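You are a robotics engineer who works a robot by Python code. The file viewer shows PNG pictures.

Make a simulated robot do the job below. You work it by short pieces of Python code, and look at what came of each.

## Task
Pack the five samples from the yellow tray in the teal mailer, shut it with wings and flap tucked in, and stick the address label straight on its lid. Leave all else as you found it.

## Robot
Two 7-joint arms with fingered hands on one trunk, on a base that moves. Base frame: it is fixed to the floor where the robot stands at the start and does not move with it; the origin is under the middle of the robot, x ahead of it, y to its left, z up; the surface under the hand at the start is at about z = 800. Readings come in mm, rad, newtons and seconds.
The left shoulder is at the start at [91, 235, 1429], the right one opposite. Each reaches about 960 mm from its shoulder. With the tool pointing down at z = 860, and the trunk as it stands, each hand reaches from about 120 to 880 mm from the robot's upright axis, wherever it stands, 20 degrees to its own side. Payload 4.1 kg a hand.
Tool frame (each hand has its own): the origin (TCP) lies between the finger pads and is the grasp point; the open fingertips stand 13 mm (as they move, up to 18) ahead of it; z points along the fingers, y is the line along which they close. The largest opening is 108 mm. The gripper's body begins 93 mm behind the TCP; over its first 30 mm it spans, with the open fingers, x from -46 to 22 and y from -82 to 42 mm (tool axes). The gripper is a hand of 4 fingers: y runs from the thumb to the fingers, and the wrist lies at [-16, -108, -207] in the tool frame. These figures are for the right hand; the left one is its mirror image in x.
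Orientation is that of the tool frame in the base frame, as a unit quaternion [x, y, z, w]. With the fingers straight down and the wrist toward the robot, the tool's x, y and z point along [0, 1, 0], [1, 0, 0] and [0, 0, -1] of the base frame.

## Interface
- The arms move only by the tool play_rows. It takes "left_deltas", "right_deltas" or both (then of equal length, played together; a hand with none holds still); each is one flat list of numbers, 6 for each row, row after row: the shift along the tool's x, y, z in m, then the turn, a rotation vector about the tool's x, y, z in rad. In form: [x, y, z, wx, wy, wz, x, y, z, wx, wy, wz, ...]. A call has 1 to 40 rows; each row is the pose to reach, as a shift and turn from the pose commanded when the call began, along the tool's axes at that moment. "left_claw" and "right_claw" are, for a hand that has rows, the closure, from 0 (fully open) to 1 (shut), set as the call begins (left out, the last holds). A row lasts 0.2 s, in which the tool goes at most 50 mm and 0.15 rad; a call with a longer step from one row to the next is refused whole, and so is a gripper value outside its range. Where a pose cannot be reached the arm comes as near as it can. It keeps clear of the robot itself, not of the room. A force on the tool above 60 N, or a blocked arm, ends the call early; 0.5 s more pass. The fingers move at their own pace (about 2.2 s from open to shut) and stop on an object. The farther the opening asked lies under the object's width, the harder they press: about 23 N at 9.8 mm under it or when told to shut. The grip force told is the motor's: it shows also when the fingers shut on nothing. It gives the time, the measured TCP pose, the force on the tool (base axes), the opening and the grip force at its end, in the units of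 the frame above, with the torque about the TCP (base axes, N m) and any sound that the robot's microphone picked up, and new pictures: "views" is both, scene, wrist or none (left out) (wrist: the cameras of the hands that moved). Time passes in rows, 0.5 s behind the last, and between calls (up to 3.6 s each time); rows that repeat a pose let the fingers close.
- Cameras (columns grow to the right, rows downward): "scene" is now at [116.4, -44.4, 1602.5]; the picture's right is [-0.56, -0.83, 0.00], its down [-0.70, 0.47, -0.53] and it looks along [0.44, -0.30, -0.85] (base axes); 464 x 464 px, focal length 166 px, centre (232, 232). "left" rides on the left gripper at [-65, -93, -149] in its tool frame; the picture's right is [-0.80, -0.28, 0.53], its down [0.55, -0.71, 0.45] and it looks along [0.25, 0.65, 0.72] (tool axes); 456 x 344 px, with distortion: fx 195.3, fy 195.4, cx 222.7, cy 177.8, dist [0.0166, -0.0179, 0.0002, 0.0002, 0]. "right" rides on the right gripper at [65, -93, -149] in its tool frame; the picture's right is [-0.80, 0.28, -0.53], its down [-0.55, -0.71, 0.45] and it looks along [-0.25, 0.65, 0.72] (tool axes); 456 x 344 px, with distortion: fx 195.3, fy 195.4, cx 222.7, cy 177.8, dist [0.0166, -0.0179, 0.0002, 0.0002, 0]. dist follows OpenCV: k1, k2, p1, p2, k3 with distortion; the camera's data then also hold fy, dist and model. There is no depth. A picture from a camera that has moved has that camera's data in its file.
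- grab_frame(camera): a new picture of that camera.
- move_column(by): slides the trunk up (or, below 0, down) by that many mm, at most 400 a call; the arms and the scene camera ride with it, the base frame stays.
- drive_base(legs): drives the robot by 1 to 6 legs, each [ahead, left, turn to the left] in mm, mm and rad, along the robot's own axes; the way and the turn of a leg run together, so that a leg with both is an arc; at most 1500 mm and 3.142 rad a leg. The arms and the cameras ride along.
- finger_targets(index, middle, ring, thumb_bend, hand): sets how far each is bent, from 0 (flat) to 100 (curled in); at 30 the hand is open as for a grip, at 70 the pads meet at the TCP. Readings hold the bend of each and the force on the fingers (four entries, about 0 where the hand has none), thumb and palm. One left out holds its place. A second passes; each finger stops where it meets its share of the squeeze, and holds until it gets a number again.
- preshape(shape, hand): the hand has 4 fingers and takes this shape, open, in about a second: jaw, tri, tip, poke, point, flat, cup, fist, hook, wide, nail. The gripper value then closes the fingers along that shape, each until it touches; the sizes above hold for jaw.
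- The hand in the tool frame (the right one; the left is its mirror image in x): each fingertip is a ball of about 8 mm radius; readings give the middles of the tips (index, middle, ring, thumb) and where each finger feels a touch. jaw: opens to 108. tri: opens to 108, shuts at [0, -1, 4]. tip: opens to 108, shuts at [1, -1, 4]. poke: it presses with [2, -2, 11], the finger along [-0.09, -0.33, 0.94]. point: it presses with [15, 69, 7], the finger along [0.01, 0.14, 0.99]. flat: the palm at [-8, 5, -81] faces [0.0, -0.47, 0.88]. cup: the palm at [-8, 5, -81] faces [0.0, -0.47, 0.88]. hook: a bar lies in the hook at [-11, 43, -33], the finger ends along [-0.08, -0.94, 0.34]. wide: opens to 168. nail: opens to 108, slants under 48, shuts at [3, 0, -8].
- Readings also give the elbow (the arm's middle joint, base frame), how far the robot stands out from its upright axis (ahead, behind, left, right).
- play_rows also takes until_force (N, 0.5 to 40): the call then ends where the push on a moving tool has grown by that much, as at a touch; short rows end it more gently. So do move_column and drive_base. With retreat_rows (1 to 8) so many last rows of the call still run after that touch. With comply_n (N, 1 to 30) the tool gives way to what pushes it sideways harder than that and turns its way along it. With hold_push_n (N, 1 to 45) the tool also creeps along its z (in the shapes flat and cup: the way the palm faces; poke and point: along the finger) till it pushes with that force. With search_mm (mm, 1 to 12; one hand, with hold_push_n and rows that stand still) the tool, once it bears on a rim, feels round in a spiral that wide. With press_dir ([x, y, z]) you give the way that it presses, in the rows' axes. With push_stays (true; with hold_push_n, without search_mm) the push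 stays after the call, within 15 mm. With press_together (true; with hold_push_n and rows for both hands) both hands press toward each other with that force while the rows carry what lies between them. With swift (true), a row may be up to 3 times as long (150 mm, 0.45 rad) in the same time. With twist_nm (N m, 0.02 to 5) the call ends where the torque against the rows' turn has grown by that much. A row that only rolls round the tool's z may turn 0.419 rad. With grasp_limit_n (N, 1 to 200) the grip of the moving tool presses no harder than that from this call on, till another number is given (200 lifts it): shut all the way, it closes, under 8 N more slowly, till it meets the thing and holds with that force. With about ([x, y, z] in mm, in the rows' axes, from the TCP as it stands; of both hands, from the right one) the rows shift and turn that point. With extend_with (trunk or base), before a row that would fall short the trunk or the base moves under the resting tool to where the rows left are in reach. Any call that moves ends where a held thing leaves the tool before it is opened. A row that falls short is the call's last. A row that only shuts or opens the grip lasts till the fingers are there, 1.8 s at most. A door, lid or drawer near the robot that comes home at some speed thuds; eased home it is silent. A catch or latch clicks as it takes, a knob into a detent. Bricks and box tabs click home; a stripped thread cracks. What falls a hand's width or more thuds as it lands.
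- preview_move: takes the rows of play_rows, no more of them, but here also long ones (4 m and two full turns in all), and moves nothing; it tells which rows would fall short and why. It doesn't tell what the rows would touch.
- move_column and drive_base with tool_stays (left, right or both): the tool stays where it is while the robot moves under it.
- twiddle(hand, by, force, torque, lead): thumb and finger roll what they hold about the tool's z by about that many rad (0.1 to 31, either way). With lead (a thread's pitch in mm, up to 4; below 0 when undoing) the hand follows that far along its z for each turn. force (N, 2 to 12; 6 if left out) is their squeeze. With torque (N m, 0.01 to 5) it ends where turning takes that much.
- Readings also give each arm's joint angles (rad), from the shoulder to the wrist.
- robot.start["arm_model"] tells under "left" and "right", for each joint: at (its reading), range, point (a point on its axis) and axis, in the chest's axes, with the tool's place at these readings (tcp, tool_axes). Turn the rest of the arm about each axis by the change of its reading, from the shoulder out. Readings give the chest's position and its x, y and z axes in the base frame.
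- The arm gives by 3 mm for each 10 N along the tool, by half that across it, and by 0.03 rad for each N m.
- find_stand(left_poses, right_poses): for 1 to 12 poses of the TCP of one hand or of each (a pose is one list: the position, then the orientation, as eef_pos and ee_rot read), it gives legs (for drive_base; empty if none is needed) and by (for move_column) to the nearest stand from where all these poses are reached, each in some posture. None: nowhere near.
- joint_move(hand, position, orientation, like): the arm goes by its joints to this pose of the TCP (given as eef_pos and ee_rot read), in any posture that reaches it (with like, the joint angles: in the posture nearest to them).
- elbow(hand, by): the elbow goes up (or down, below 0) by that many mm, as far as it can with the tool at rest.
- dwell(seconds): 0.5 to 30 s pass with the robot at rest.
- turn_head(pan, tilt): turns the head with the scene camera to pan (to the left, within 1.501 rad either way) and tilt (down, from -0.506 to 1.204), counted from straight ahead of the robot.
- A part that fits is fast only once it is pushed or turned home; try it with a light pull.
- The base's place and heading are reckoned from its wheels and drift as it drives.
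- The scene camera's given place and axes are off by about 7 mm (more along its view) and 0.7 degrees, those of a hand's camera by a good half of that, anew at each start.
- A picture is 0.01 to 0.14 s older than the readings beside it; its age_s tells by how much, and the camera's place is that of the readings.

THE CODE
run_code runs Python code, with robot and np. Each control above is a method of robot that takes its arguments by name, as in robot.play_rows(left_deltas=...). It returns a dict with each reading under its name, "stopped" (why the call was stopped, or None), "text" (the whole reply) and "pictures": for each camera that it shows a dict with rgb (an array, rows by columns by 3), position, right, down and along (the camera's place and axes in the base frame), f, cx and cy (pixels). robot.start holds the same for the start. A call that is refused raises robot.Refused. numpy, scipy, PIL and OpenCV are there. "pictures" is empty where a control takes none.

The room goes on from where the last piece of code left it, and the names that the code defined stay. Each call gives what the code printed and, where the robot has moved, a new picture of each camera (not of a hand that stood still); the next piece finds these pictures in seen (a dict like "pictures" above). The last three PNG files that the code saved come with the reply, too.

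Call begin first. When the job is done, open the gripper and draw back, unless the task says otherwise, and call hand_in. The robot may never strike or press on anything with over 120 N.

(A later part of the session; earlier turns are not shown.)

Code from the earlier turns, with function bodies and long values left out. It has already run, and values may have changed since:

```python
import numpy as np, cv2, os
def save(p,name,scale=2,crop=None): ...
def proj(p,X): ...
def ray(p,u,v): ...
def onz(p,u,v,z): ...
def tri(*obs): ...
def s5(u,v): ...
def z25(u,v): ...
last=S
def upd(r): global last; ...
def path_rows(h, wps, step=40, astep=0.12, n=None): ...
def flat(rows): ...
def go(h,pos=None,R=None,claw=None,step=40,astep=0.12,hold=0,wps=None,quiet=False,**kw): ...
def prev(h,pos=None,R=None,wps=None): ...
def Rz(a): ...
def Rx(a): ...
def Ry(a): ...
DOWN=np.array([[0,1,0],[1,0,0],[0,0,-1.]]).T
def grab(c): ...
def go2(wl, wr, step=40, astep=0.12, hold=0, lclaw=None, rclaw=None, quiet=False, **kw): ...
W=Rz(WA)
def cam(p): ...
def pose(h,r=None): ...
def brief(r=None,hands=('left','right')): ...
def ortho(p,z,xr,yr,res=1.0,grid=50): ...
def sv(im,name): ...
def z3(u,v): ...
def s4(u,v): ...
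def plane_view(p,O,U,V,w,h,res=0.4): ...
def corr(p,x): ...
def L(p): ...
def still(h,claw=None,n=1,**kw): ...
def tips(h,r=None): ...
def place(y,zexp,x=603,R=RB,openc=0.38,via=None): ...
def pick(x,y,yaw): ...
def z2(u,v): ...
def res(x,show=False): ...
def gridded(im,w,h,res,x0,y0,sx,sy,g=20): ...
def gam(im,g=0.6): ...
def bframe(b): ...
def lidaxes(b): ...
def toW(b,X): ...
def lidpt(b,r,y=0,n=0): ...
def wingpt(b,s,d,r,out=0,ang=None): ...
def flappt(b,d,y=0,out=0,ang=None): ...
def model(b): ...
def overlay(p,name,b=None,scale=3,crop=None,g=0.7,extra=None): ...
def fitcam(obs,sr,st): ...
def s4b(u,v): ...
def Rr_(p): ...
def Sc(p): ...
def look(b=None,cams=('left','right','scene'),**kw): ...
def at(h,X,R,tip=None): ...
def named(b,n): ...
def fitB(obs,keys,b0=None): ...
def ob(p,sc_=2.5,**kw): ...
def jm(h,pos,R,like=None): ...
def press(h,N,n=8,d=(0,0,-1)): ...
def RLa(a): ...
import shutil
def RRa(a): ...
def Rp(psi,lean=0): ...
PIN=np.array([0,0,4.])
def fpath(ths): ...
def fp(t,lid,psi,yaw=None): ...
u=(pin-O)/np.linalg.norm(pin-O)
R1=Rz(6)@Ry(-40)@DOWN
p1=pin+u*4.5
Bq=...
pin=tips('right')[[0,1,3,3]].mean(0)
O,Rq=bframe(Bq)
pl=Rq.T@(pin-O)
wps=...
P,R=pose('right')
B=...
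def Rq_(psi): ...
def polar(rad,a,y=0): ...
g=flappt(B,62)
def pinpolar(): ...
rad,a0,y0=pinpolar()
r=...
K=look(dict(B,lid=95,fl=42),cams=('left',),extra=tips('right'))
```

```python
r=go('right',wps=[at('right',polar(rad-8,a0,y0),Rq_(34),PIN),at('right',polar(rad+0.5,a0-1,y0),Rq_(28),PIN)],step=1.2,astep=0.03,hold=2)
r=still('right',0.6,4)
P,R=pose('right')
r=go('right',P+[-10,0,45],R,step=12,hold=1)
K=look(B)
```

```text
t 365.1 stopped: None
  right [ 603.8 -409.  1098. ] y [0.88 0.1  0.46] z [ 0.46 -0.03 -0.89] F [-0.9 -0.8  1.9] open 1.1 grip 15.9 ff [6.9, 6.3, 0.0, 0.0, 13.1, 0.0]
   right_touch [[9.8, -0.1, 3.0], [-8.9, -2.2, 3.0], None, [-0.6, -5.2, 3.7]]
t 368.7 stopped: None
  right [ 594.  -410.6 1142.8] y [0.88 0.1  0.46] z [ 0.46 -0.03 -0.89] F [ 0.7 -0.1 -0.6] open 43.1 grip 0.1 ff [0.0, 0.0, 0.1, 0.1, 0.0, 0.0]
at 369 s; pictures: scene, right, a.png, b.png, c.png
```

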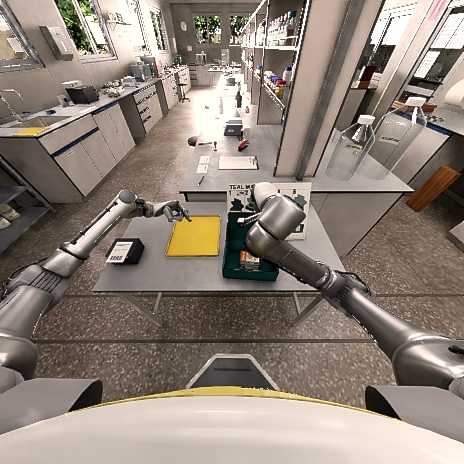

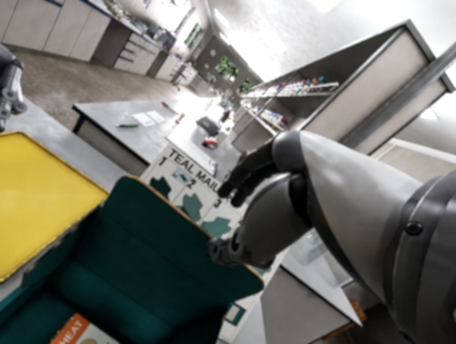

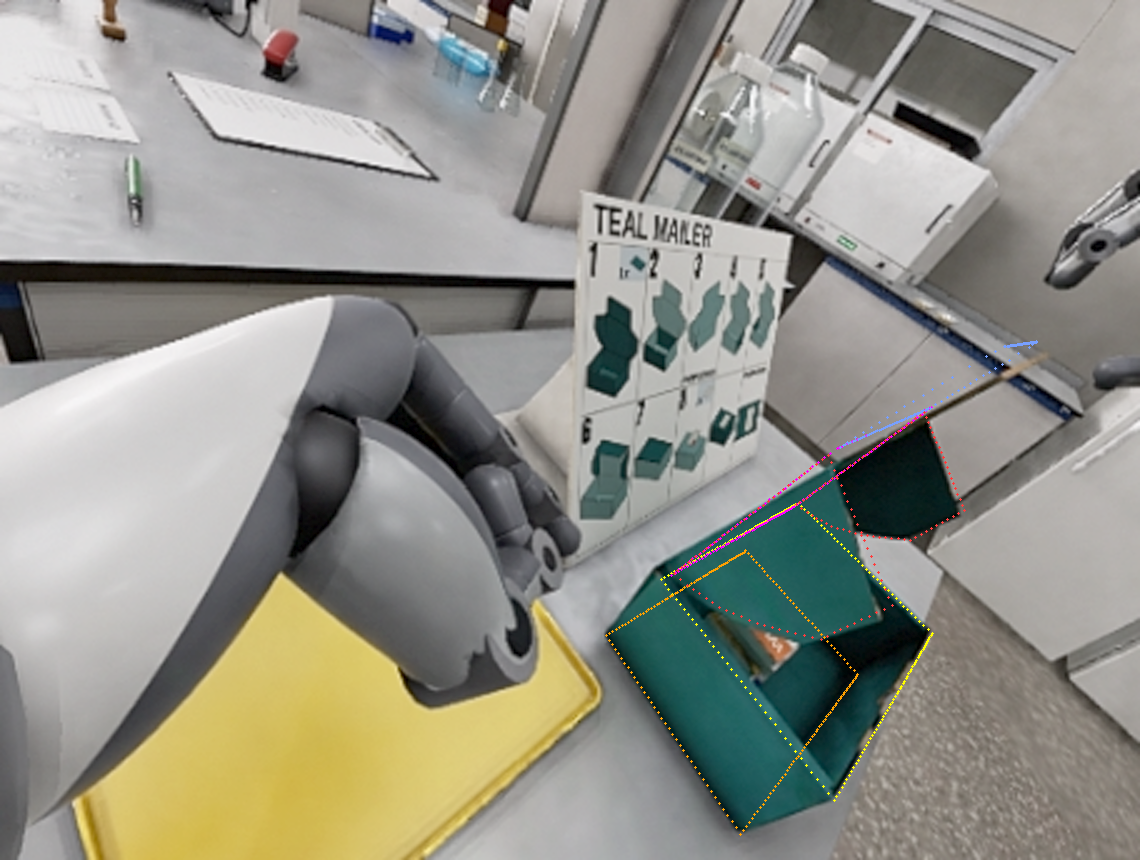

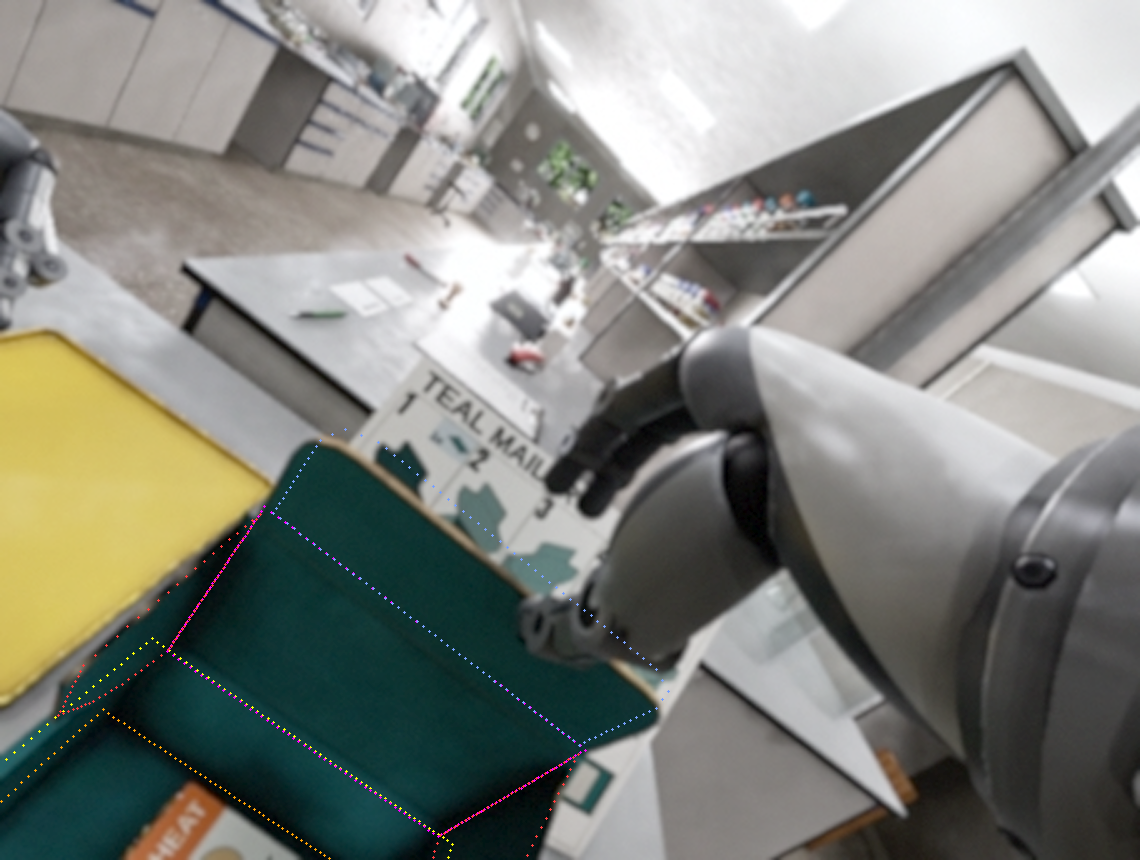

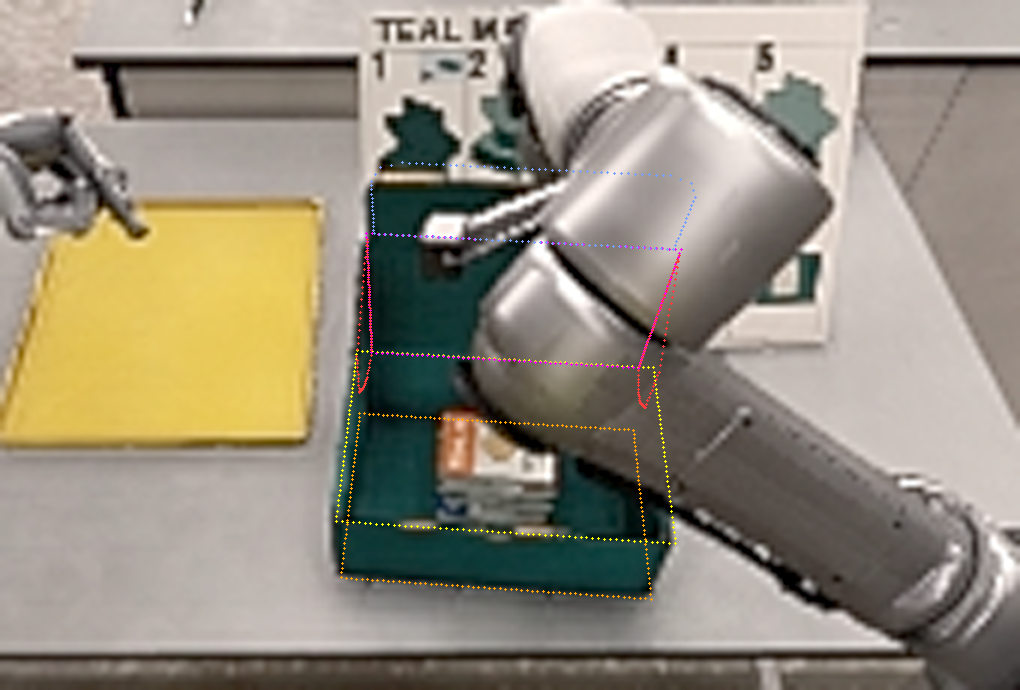

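```python
B=fitB(ob(K['left'],BLb=(607,634),FLb=(742,833),FLt=(833,799),FRt=(934,633),wlT=(878,619),wrT=(960,516),lidL=(834,463),fL=(1018,372))+ob(K['right'],lidL=(250,517),lidR=(580,752)),['x','y','yaw','lid','fl'],dict(B,wl=88,wr=90))
TP=np.array(last['left_fingertips'][0]); print(TP)
RHl=Rz(B['yaw'])@Rx(-38)@DOWN
Xw=toW(B,[-130,115,8])
wps=[at('left',Xw+[-10,90,70],RHl,TP),at('left',Xw+[0,0,14],RHl,TP)]
q=prev('left',wps=wps)
r=go('left',wps=wps,step=20,hold=2)
print(tips('left')[0],Xw,W.T@np.array(r['left_elbow']))
K=look(B,cams=('left','right'),extra=np.array([Xw-[0,0,8],tips('left')[0]]))
```

```text
{'x': 639.5, 'y': -411.4, 'yaw': -2.8, 'lid': 81.4, 'wl': 88, 'wr': 90, 'fl': 5.7} max res 5.1
[-2.3  1.   3.8]
every row is in reach
left fingertips at the last pose, as now bent (base frame): [[357.0, -470.0, 910.0], [371.0, -428.0, 946.0], [377.0, -410.0, 943.0], [365.0, -444.0, 951.0]]
t 372.5 stopped: None
  left [ 514.8 -284.8  912.3] y [ 1.   -0.05  0.  ] z [-0.03 -0.61 -0.79] F [-0.5 -0.6 -1.4] open 0.0 grip 0.1 ff [0.0, 0.1, 0.0, 0.0, 0.1, 0.0]
[ 515.629 -288.95   910.718] [ 515.259 -290.193  896.   ] [166.961  84.781 984.5  ]
at 372 s; pictures: scene, left, a.png, b.png
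```

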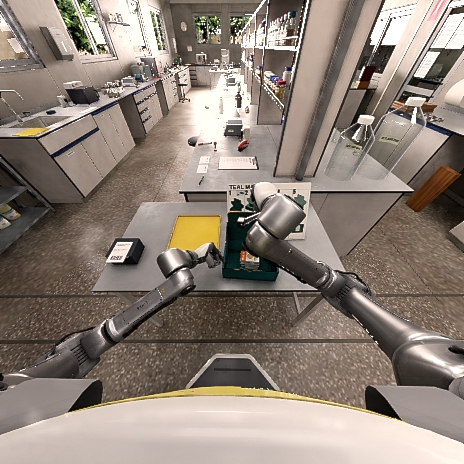

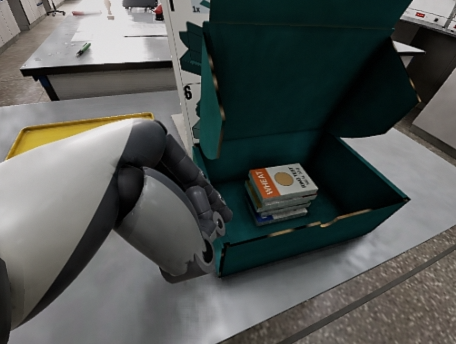

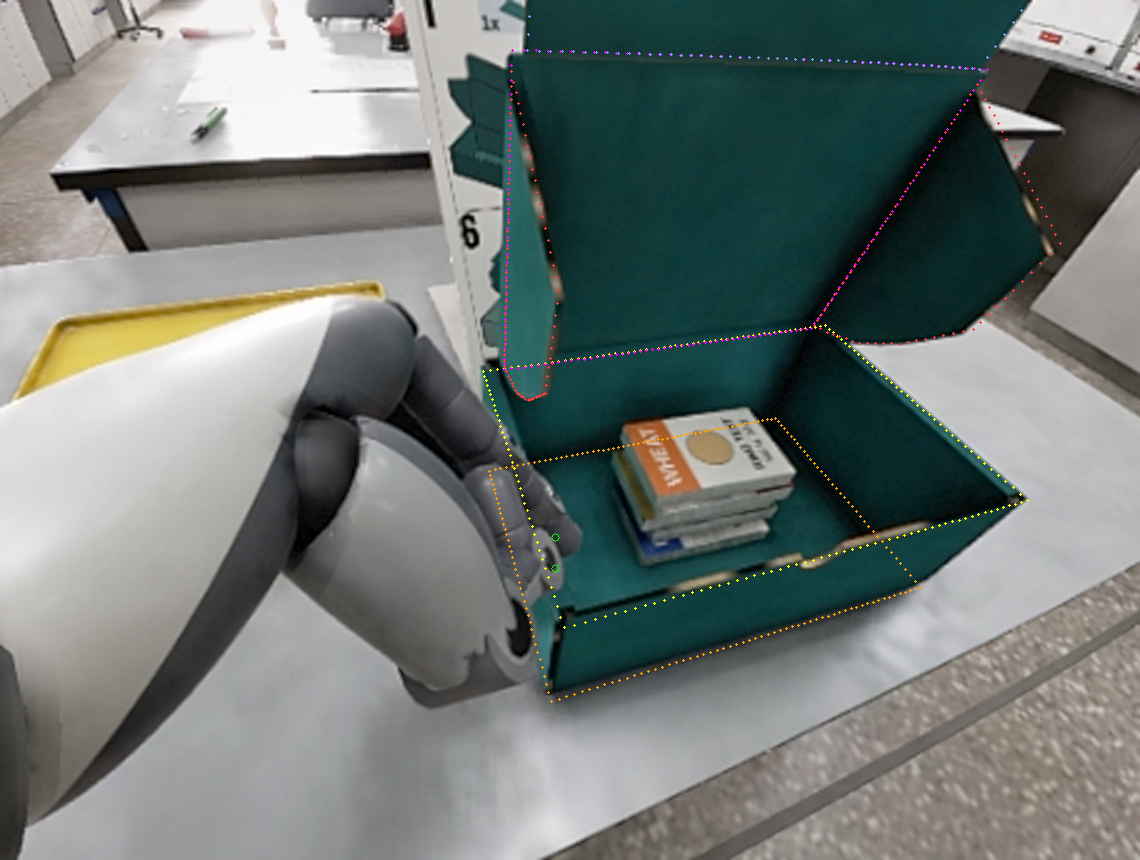

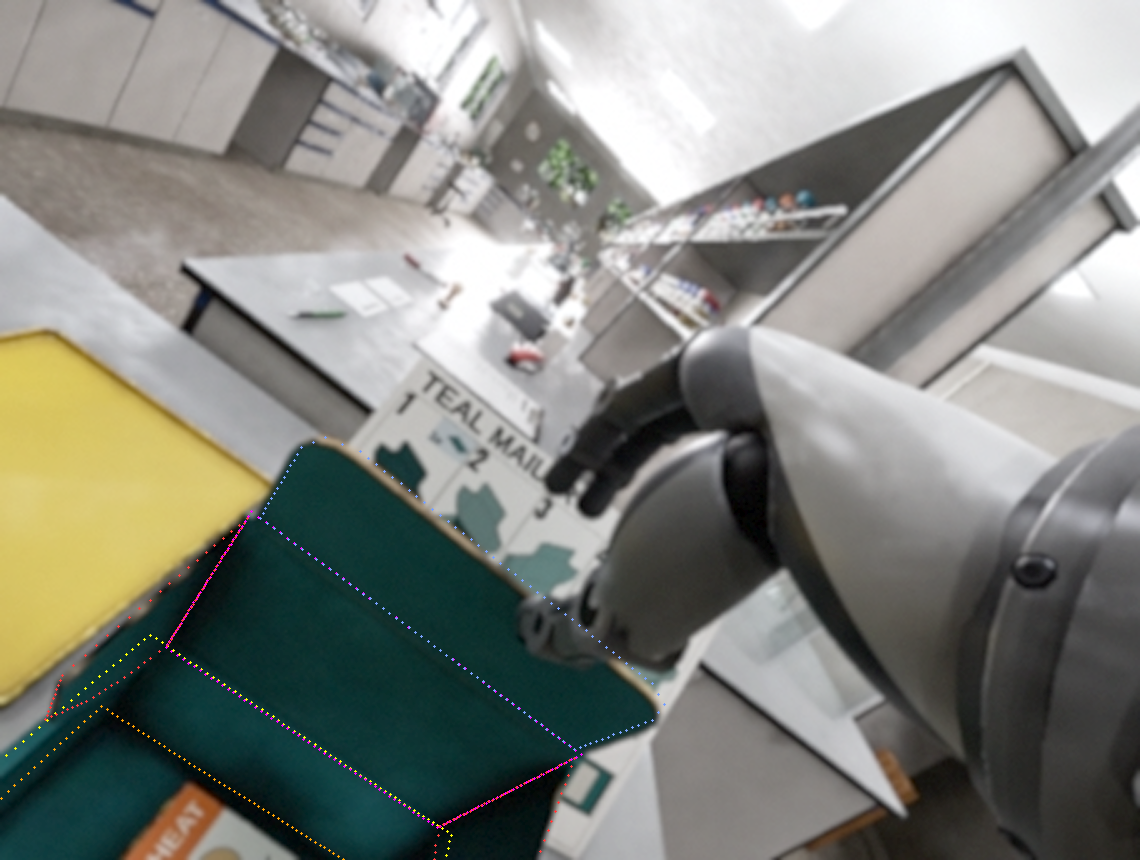

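```python
B=fitB(ob(K['left'],FLb=(552,693),FRt=(1027,498),FLt=(560,618),lidL=(510,55),lidR=(986,70),wlT=(562,297),wrT=(1052,256),BLt=(484,368)),['x','y','yaw','lid','wl','wr'],B)
Xw=toW(B,[-130,114.5,8])
r=go('left',wps=[at('left',Xw+[0,0,8],RHl,TP),at('left',Xw+[0,0,-6],RHl,TP)],step=2,until_force=2.5)
print(tips('left')[0],Xw)
r=press('left',7)
g=flappt(dict(B,fl=7),62)
r=go('right',wps=[at('right',g+[-5,0,20],Rq_(30),PIN),at('right',g,Rq_(30),PIN)],step=8,hold=2)
r=still('right',1.0,6,grasp_limit_n=18); brief(r,('right',))
rad,a0,y0=pinpolar(); print(rad,a0,y0)
r=go('right',wps=[at('right',polar(rad-8,a0+2,y0),Rq_(36),PIN),at('right',polar(rad-18,a0+4,y0),Rq_(44),PIN)],step=1.5,astep=0.03,hold=1,until_force=24)
print(pinpolar(),r['right_fingertips']); brief()
K=look(dict(B,lid=95,fl=42),extra=tips('right'))
```

```text
{'x': 642.3, 'y': -411.9, 'yaw': -3.0, 'lid': 79.8, 'wl': 89.1, 'wr': 91.8, 'fl': 5.7} max res 2.2
t 374.8 stopped: stopped in row 9 (left hand): the force on the tool changed by as much as was asked; the commanded pose now lies on the row's line, as far along as the tool got
  left [ 518.1 -286.8  899.8] y [ 1.   -0.05  0.  ] z [-0.03 -0.61 -0.79] F [ 0.  -0.8 -0.2] open 0.0 grip 0.0 ff [0.6, 0.0, 0.0, 0.1, 0.0, 0.0]
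   left_touch [[2.5, 4.0, 9.6], None, None, None]
[ 519.598 -291.318  899.826] [ 518.598 -290.685  896.   ]
t 376.6 stopped: None
  left [ 517.  -287.8  896.6] y [ 1.   -0.05 -0.  ] z [-0.03 -0.62 -0.79] F [ 0.2 -1.9  6.5] open 0.0 grip 0.1 ff [6.4, 0.1, 0.0, 0.0, 0.0, 0.0]
   left_touch [[2.8, 2.0, 5.4], None, None, None]
t 379.5 stopped: None
  right [ 595.8 -409.7 1098.2] y [0.86 0.11 0.49] z [ 0.5  -0.03 -0.87] F [-0.3 -0.  -0.1] open 43.1 grip 0.0 ff [0.0, 0.1, 0.0, 0.0, 0.0, 0.0]
   left_touch [[3.5, 3.6, 4.7], None, None, None]
t 382.8 stopped: None
  right [ 597.  -406.1 1097.9] y [0.86 0.11 0.49] z [ 0.5  -0.03 -0.87] F [-0.2  3.1  1.5] open 0.0 grip 18.0 ff [7.2, 10.5, 0.1, 0.1, 18.2, 0.1]
   left_touch [[1.8, 2.5, -4.6], None, None, None]
   right_touch [[10.0, 4.6, 2.9], [-6.8, -0.1, 3.4], None, [-0.9, -1.7, 3.4]]
211.10007762129297 77.94402912321267 3.960632558470012
t 386.7 stopped: None
  right [ 608.5 -409.1 1092.3] y [0.71 0.12 0.69] z [ 0.7  -0.03 -0.71] F [-4.2 -3.1 18.4] open 0.3 grip 17.8 ff [13.4, 12.6, 0.0, 0.0, 22.2, 0.0]
   left_touch [[1.5, 8.2, -10.0], None, None, None]
   right_touch [[10.5, 7.5, 2.7], [-6.9, 4.2, 3.9], None, [1.6, 2.9, 3.2]]
(np.float64(206.8785715441799), np.float64(81.89450899727764), np.float64(3.283914819774091)) [[9.8, 12.0, 5.3], [-8.3, 8.2, 5.3], [-26.1, -4.0, -71.4], [2.5, -2.0, 0.7]]
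t 386.7 stopped: None
  left [ 516.7 -290.3  885.6] y [ 1.   -0.05  0.  ] z [-0.03 -0.61 -0.79] F [-2.2 -2.3  8. ] open 0.0 grip 0.2 ff [7.9, 0.0, 0.0, 0.0, 0.0, 0.0]
  right [ 608.5 -409.1 1092.3] y [0.71 0.12 0.69] z [ 0.7  -0.03 -0.71] F [-4.2 -3.1 18.4] open 0.3 grip 17.8 ff [13.4, 12.6, 0.0, 0.0, 22.2, 0.0]
   left_touch [[1.5, 8.2, -10.0], None, None, None]
   right_touch [[10.5, 7.5, 2.7], [-6.9, 4.2, 3.9], None, [1.6, 2.9, 3.2]]
at 387 s; pictures: scene, right, left, a.png, b.png, c.png
```

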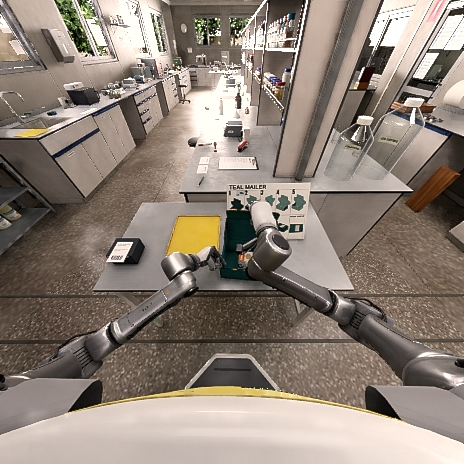

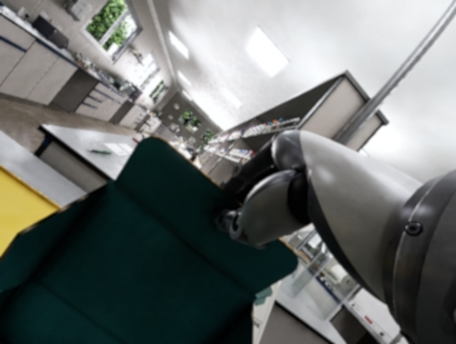

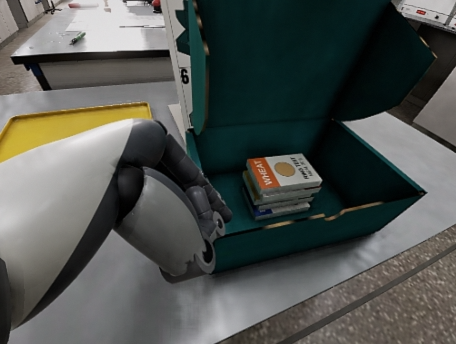

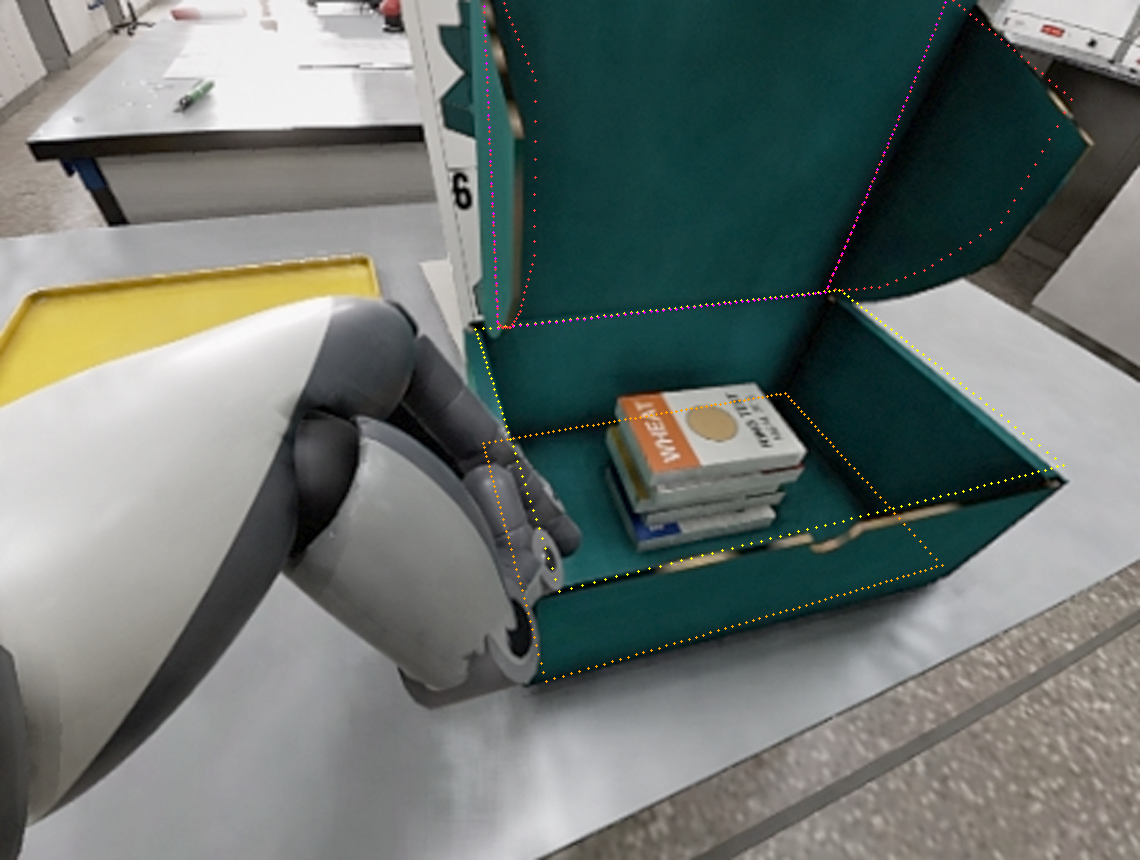

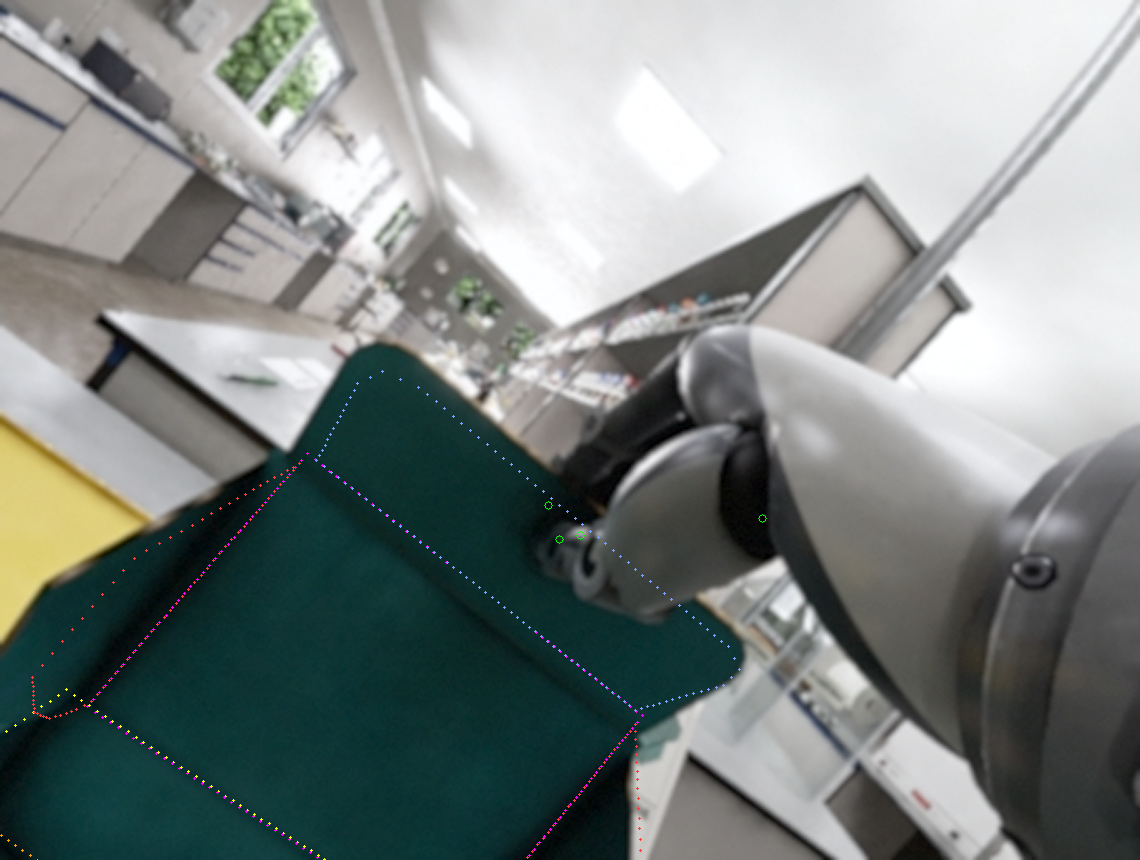

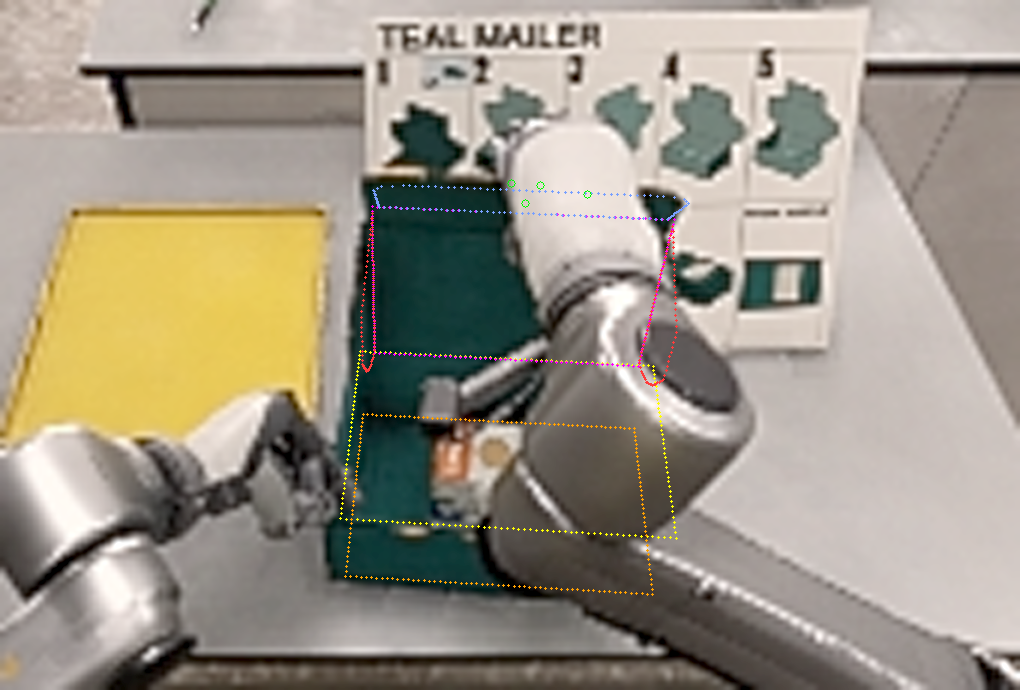

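```python
P,R=pose('right')
u=Rz(B['yaw'])@np.array([-np.cos(np.radians(84)),0,np.sin(np.radians(84))])
r=go('right',P-u*8,Rq_(50),step=1,astep=0.02,hold=2,until_force=8)
print(pinpolar(),r['right_fingertips']); brief()
K=look(dict(B,lid=95,fl=45),cams=('left','right'),extra=tips('right'))
```

```text
t 389.4 stopped: None
  right [ 612.  -409.4 1079.5] y [0.64 0.13 0.75] z [ 0.76 -0.04 -0.64] F [-3.  -1.5  9.6] open 0.1 grip 18.4 ff [10.5, 12.8, 0.0, 0.0, 17.9, 0.0]
   left_touch [[1.6, 7.8, -9.4], None, None, None]
   right_touch [[10.7, 7.5, 3.5], [-6.9, 2.8, 5.0], None, [0.8, 2.3, 2.7]]
(np.float64(193.04478743264076), np.float64(82.34736697035522), np.float64(2.7038383748322263)) [[9.8, 12.0, 5.3], [-8.3, 8.2, 5.3], [-26.1, -4.0, -71.4], [1.9, -3.8, 2.1]]
t 389.4 stopped: None
  left [ 517.1 -289.9  885.5] y [ 1.   -0.05  0.  ] z [-0.03 -0.61 -0.79] F [-2.5 -2.4  8.5] open 0.0 grip 0.0 ff [8.7, 0.0, 0.0, 0.1, 0.0, 0.0]
  right [ 612.  -409.4 1079.5] y [0.64 0.13 0.75] z [ 0.76 -0.04 -0.64] F [-3.  -1.5  9.6] open 0.1 grip 18.4 ff [10.5, 12.8, 0.0, 0.0, 17.9, 0.0]
   left_touch [[1.6, 7.8, -9.4], None, None, None]
   right_touch [[10.7, 7.5, 3.5], [-6.9, 2.8, 5.0], None, [0.8, 2.3, 2.7]]
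at 389 s; pictures: scene, right, a.png, b.png
```

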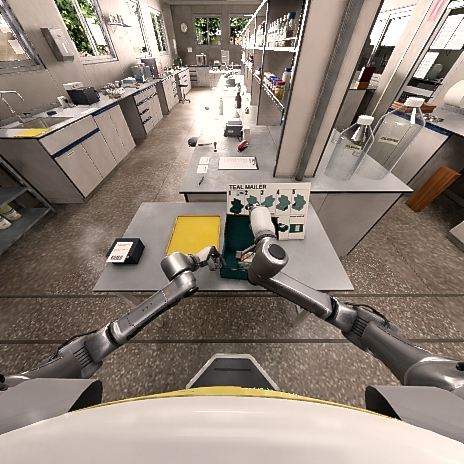

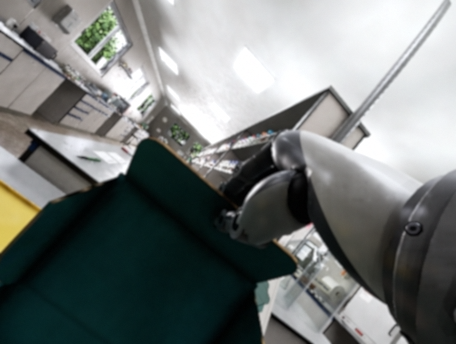

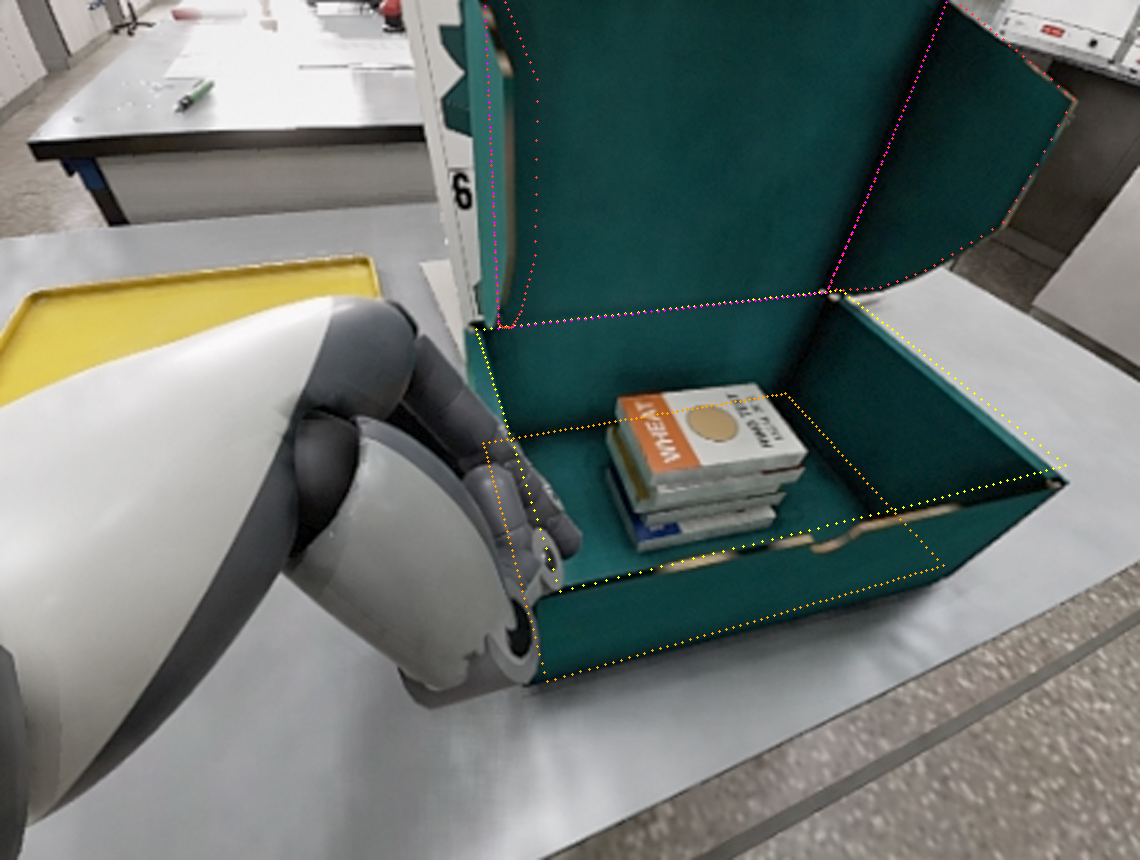

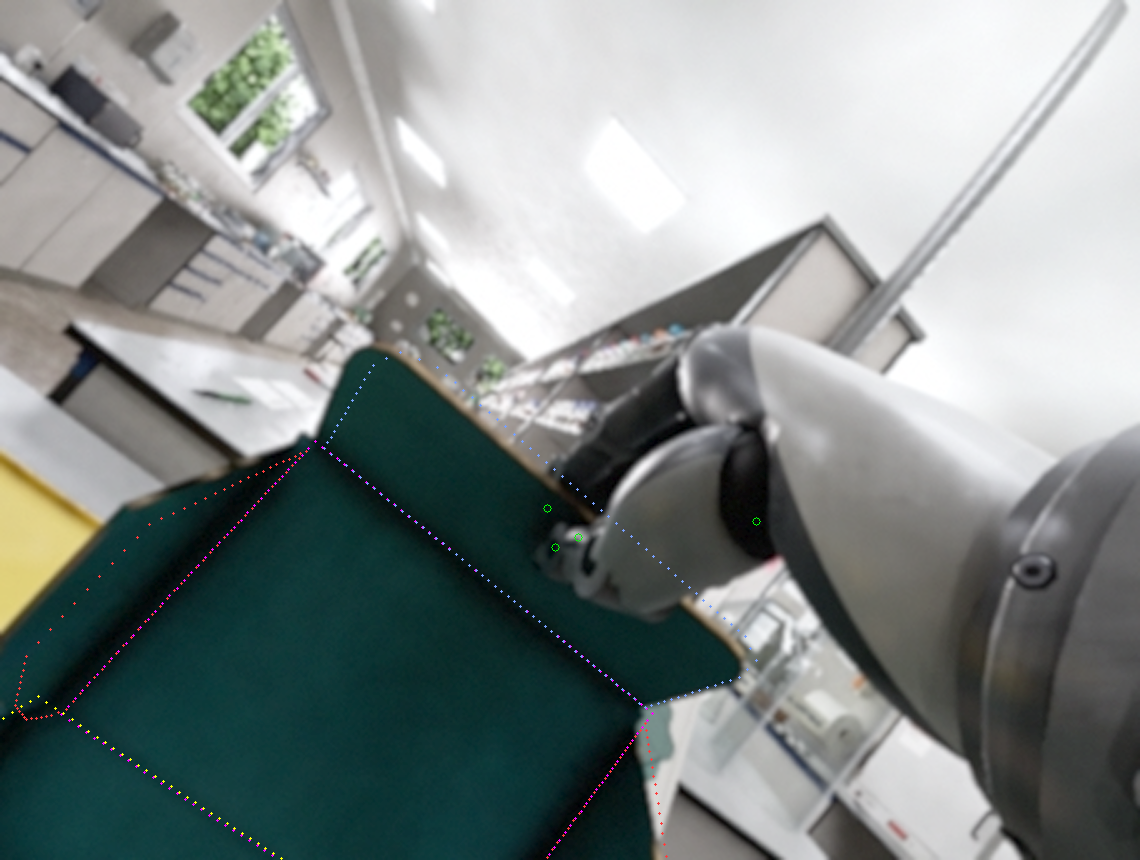

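```python
PIN2=np.array([0,3,3.5])
def fpol(t,lid,d=61): 
    t=np.radians(t); return np.hypot(150+d*np.cos(t),d*np.sin(t)), lid-np.degrees(np.arctan2(d*np.sin(t),150+d*np.cos(t)))
wps=[at('right',polar(*fpol(t,96),2),Rq_(ps),PIN2) for t,ps in ((65,56),(78,64),(90,72))]
q=prev('right',wps=wps+[at('right',polar(*fpol(106,96),2),Rq_(83),PIN2)])
r=go('right',wps=wps,step=3,astep=0.03,hold=1,until_force=12)
print(pinpolar(),r['right_fingertips'],W.T@np.array(r['right_elbow']),r['right_joint angles']); brief()
K=look(dict(B,lid=96,fl=90),extra=tips('right'))
```

```text
every row is in reach
right fingertips at the last pose, as now bent (base frame): [[395.0, -602.0, 1029.0], [388.0, -619.0, 1028.0], [309.0, -603.0, 1029.0], [387.0, -609.0, 1016.0]]
t 393.3 stopped: None
  right [ 592.5 -406.2 1040.5] y [0.31 0.14 0.94] z [ 0.95 -0.05 -0.3 ] F [-1.9  1.7  7. ] open 0.1 grip 18.0 ff [10.0, 16.7, 0.0, 0.0, 19.1, 0.0]
   left_touch [[0.3, 3.0, -11.9], None, None, None]
   right_touch [[11.5, 6.5, 5.5], [-4.5, 5.5, 11.3], None, [0.6, -0.2, 1.5]]
(np.float64(160.19237259353955), np.float64(73.21166863753865), np.float64(4.9158111014425385)) [[10.0, 10.7, 4.7], [-7.0, 9.0, 5.8], [-26.1, -4.0, -71.4], [1.5, -5.4, 1.4]] [ 205.841 -721.926  986.7  ] [0.307, 0.492, -0.998, 1.789, -1.461, -1.066, 1.662]
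t 393.3 stopped: None
  left [ 516.9 -287.9  883.3] y [ 1.   -0.05 -0.  ] z [-0.03 -0.61 -0.79] F [ 1.8 -2.6  6.7] open 0.0 grip 0.1 ff [7.9, 0.1, 0.0, 0.0, 0.0, 0.0]
  right [ 592.5 -406.2 1040.5] y [0.31 0.14 0.94] z [ 0.95 -0.05 -0.3 ] F [-1.9  1.7  7. ] open 0.1 grip 18.0 ff [10.0, 16.7, 0.0, 0.0, 19.1, 0.0]
   left_touch [[0.3, 3.0, -11.9], None, None, None]
   right_touch [[11.5, 6.5, 5.5], [-4.5, 5.5, 11.3], None, [0.6, -0.2, 1.5]]
at 393 s; pictures: scene, right, a.png, b.png, c.png
```

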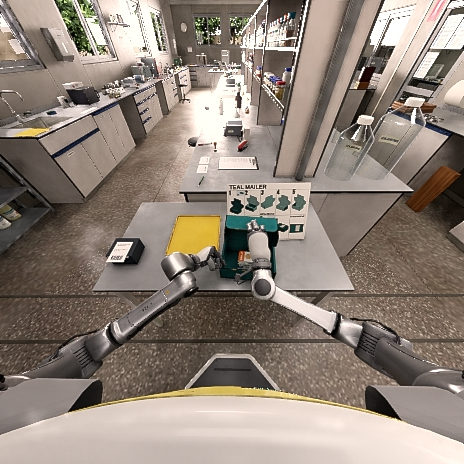

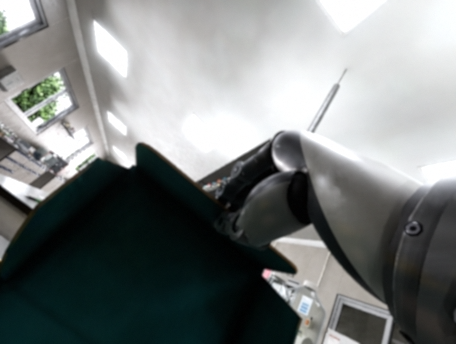

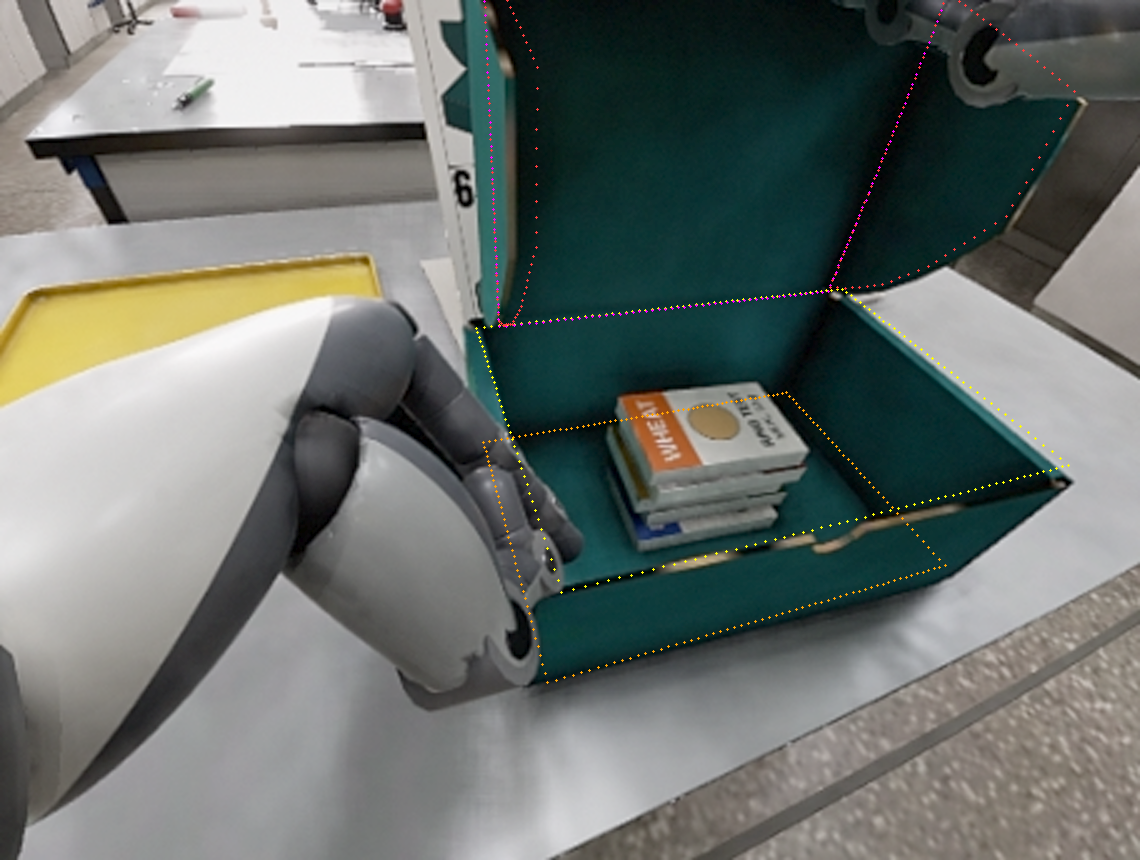

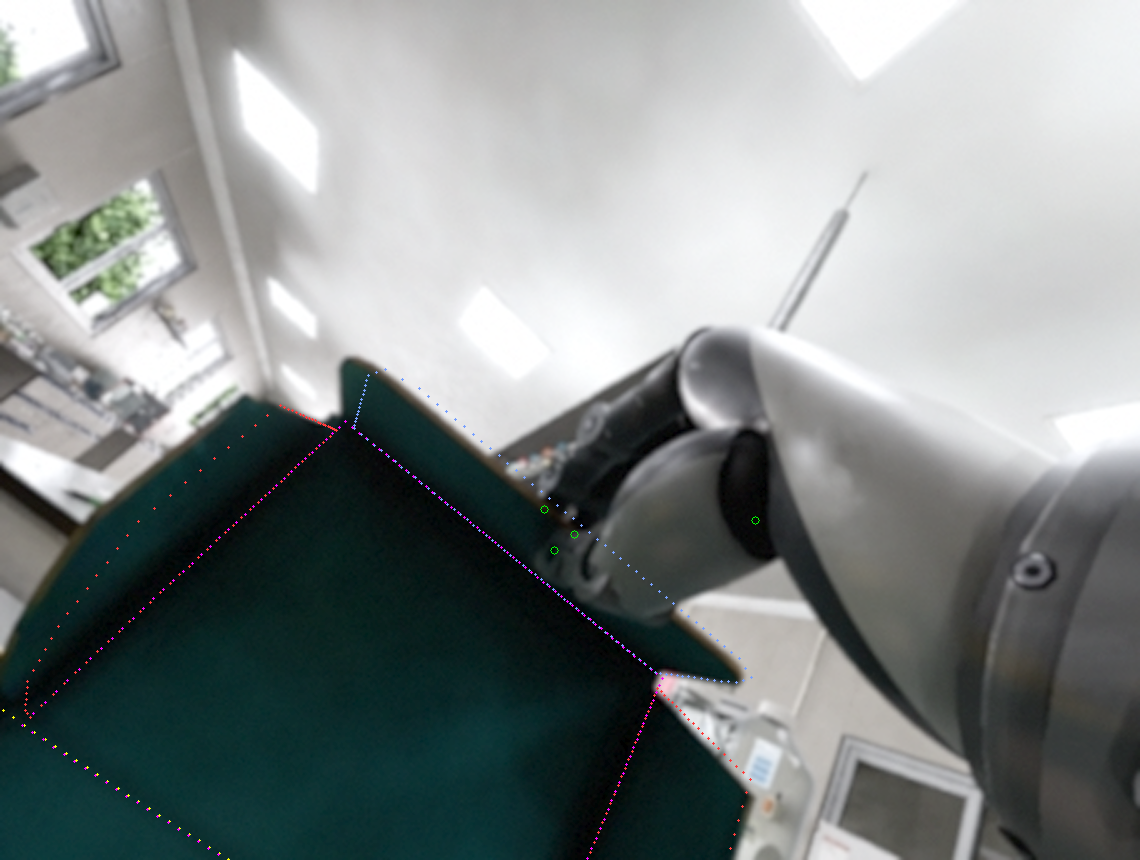

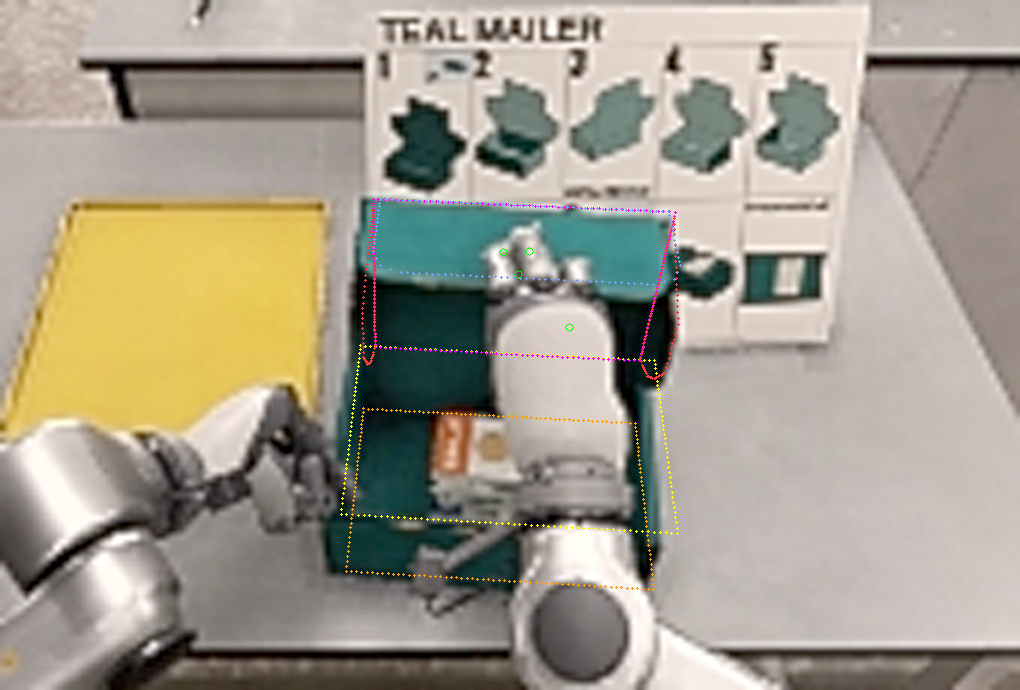

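```python
r=go('right',wps=[at('right',polar(*fpol(103,96),4),Rq_(81),PIN2)],step=3,astep=0.03,hold=3,until_force=10)
print(pinpolar())
K=look(dict(B,lid=96,fl=108),cams=('right',)); shutil.move('a.png','c.png')
r=go('right',wps=[at('right',polar(*fpol(t,l),4),Rq_(ps),PIN2) for t,l,ps in ((85,94,73),(68,91,66))],step=5,astep=0.05,hold=1)
r=still('right',0.65,4)
P,R=pose('right')
r=go('right',wps=[(P-R[:,2]*45,R),([480,-540,1100],Rz(15)@Ry(-35)@Rx(15)@DOWN)],step=15)
P,R=pose('left')
r=go('left',wps=[(P+[0,3,25],R),(P+[0,60,70],R),([560,-170,1010],Rz(-15)@Rx(-50)@DOWN)],step=15,hold=1)
K=look(dict(B,y=B['y']+5,lid=90,fl=72),cams=('left','right'))
```

```text
t 395.6 stopped: None
  right [ 593.2 -406.2 1027.2] y [0.17 0.15 0.97] z [ 0.99 -0.05 -0.16] F [-1.2  0.   6.5] open 0.1 grip 17.9 ff [10.8, 14.3, 0.1, 0.1, 18.3, 0.0]
   left_touch [[3.2, 9.2, -11.8], None, None, None]
   right_touch [[9.6, 6.4, 7.5], [-6.8, 6.0, 11.1], None, [0.5, 0.1, -0.1]]
(np.float64(148.2927623608872), np.float64(72.02091871377355), np.float64(4.233717258015999))
t 397.9 stopped: None
  right [ 586.8 -405.7 1057.3] y [0.42 0.13 0.9 ] z [ 0.91 -0.05 -0.41] F [-0.  -0.7  1.7] open 0.1 grip 17.3 ff [8.8, 11.9, 0.0, 0.0, 19.1, 0.0]
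   left_touch [[3.8, 8.9, -12.3], None, None, None]
   right_touch [[10.1, 6.7, 6.0], [-7.6, 3.8, 6.4], None, [1.1, 2.1, 1.5]]
t 403.8 stopped: None
  right [ 479.7 -540.5 1100.2] y [0.79 0.21 0.57] z [ 0.47  0.39 -0.79] F [-0.5  0.4 -0.4] open 37.6 grip 0.0 ff [0.0, 0.0, 0.0, 0.0, 0.1, 0.0]
t 407.6 stopped: None
  left [ 557.4 -167.  1011.8] y [ 0.97 -0.26  0.  ] z [-0.2  -0.74 -0.64] F [-0.3 -0.1 -0.3] open 0.0 grip 0.0 ff [0.0, 0.0, 0.0, 0.0, 0.0, 0.0]
at 408 s; pictures: scene, right, left, c.png, a.png, b.png
```

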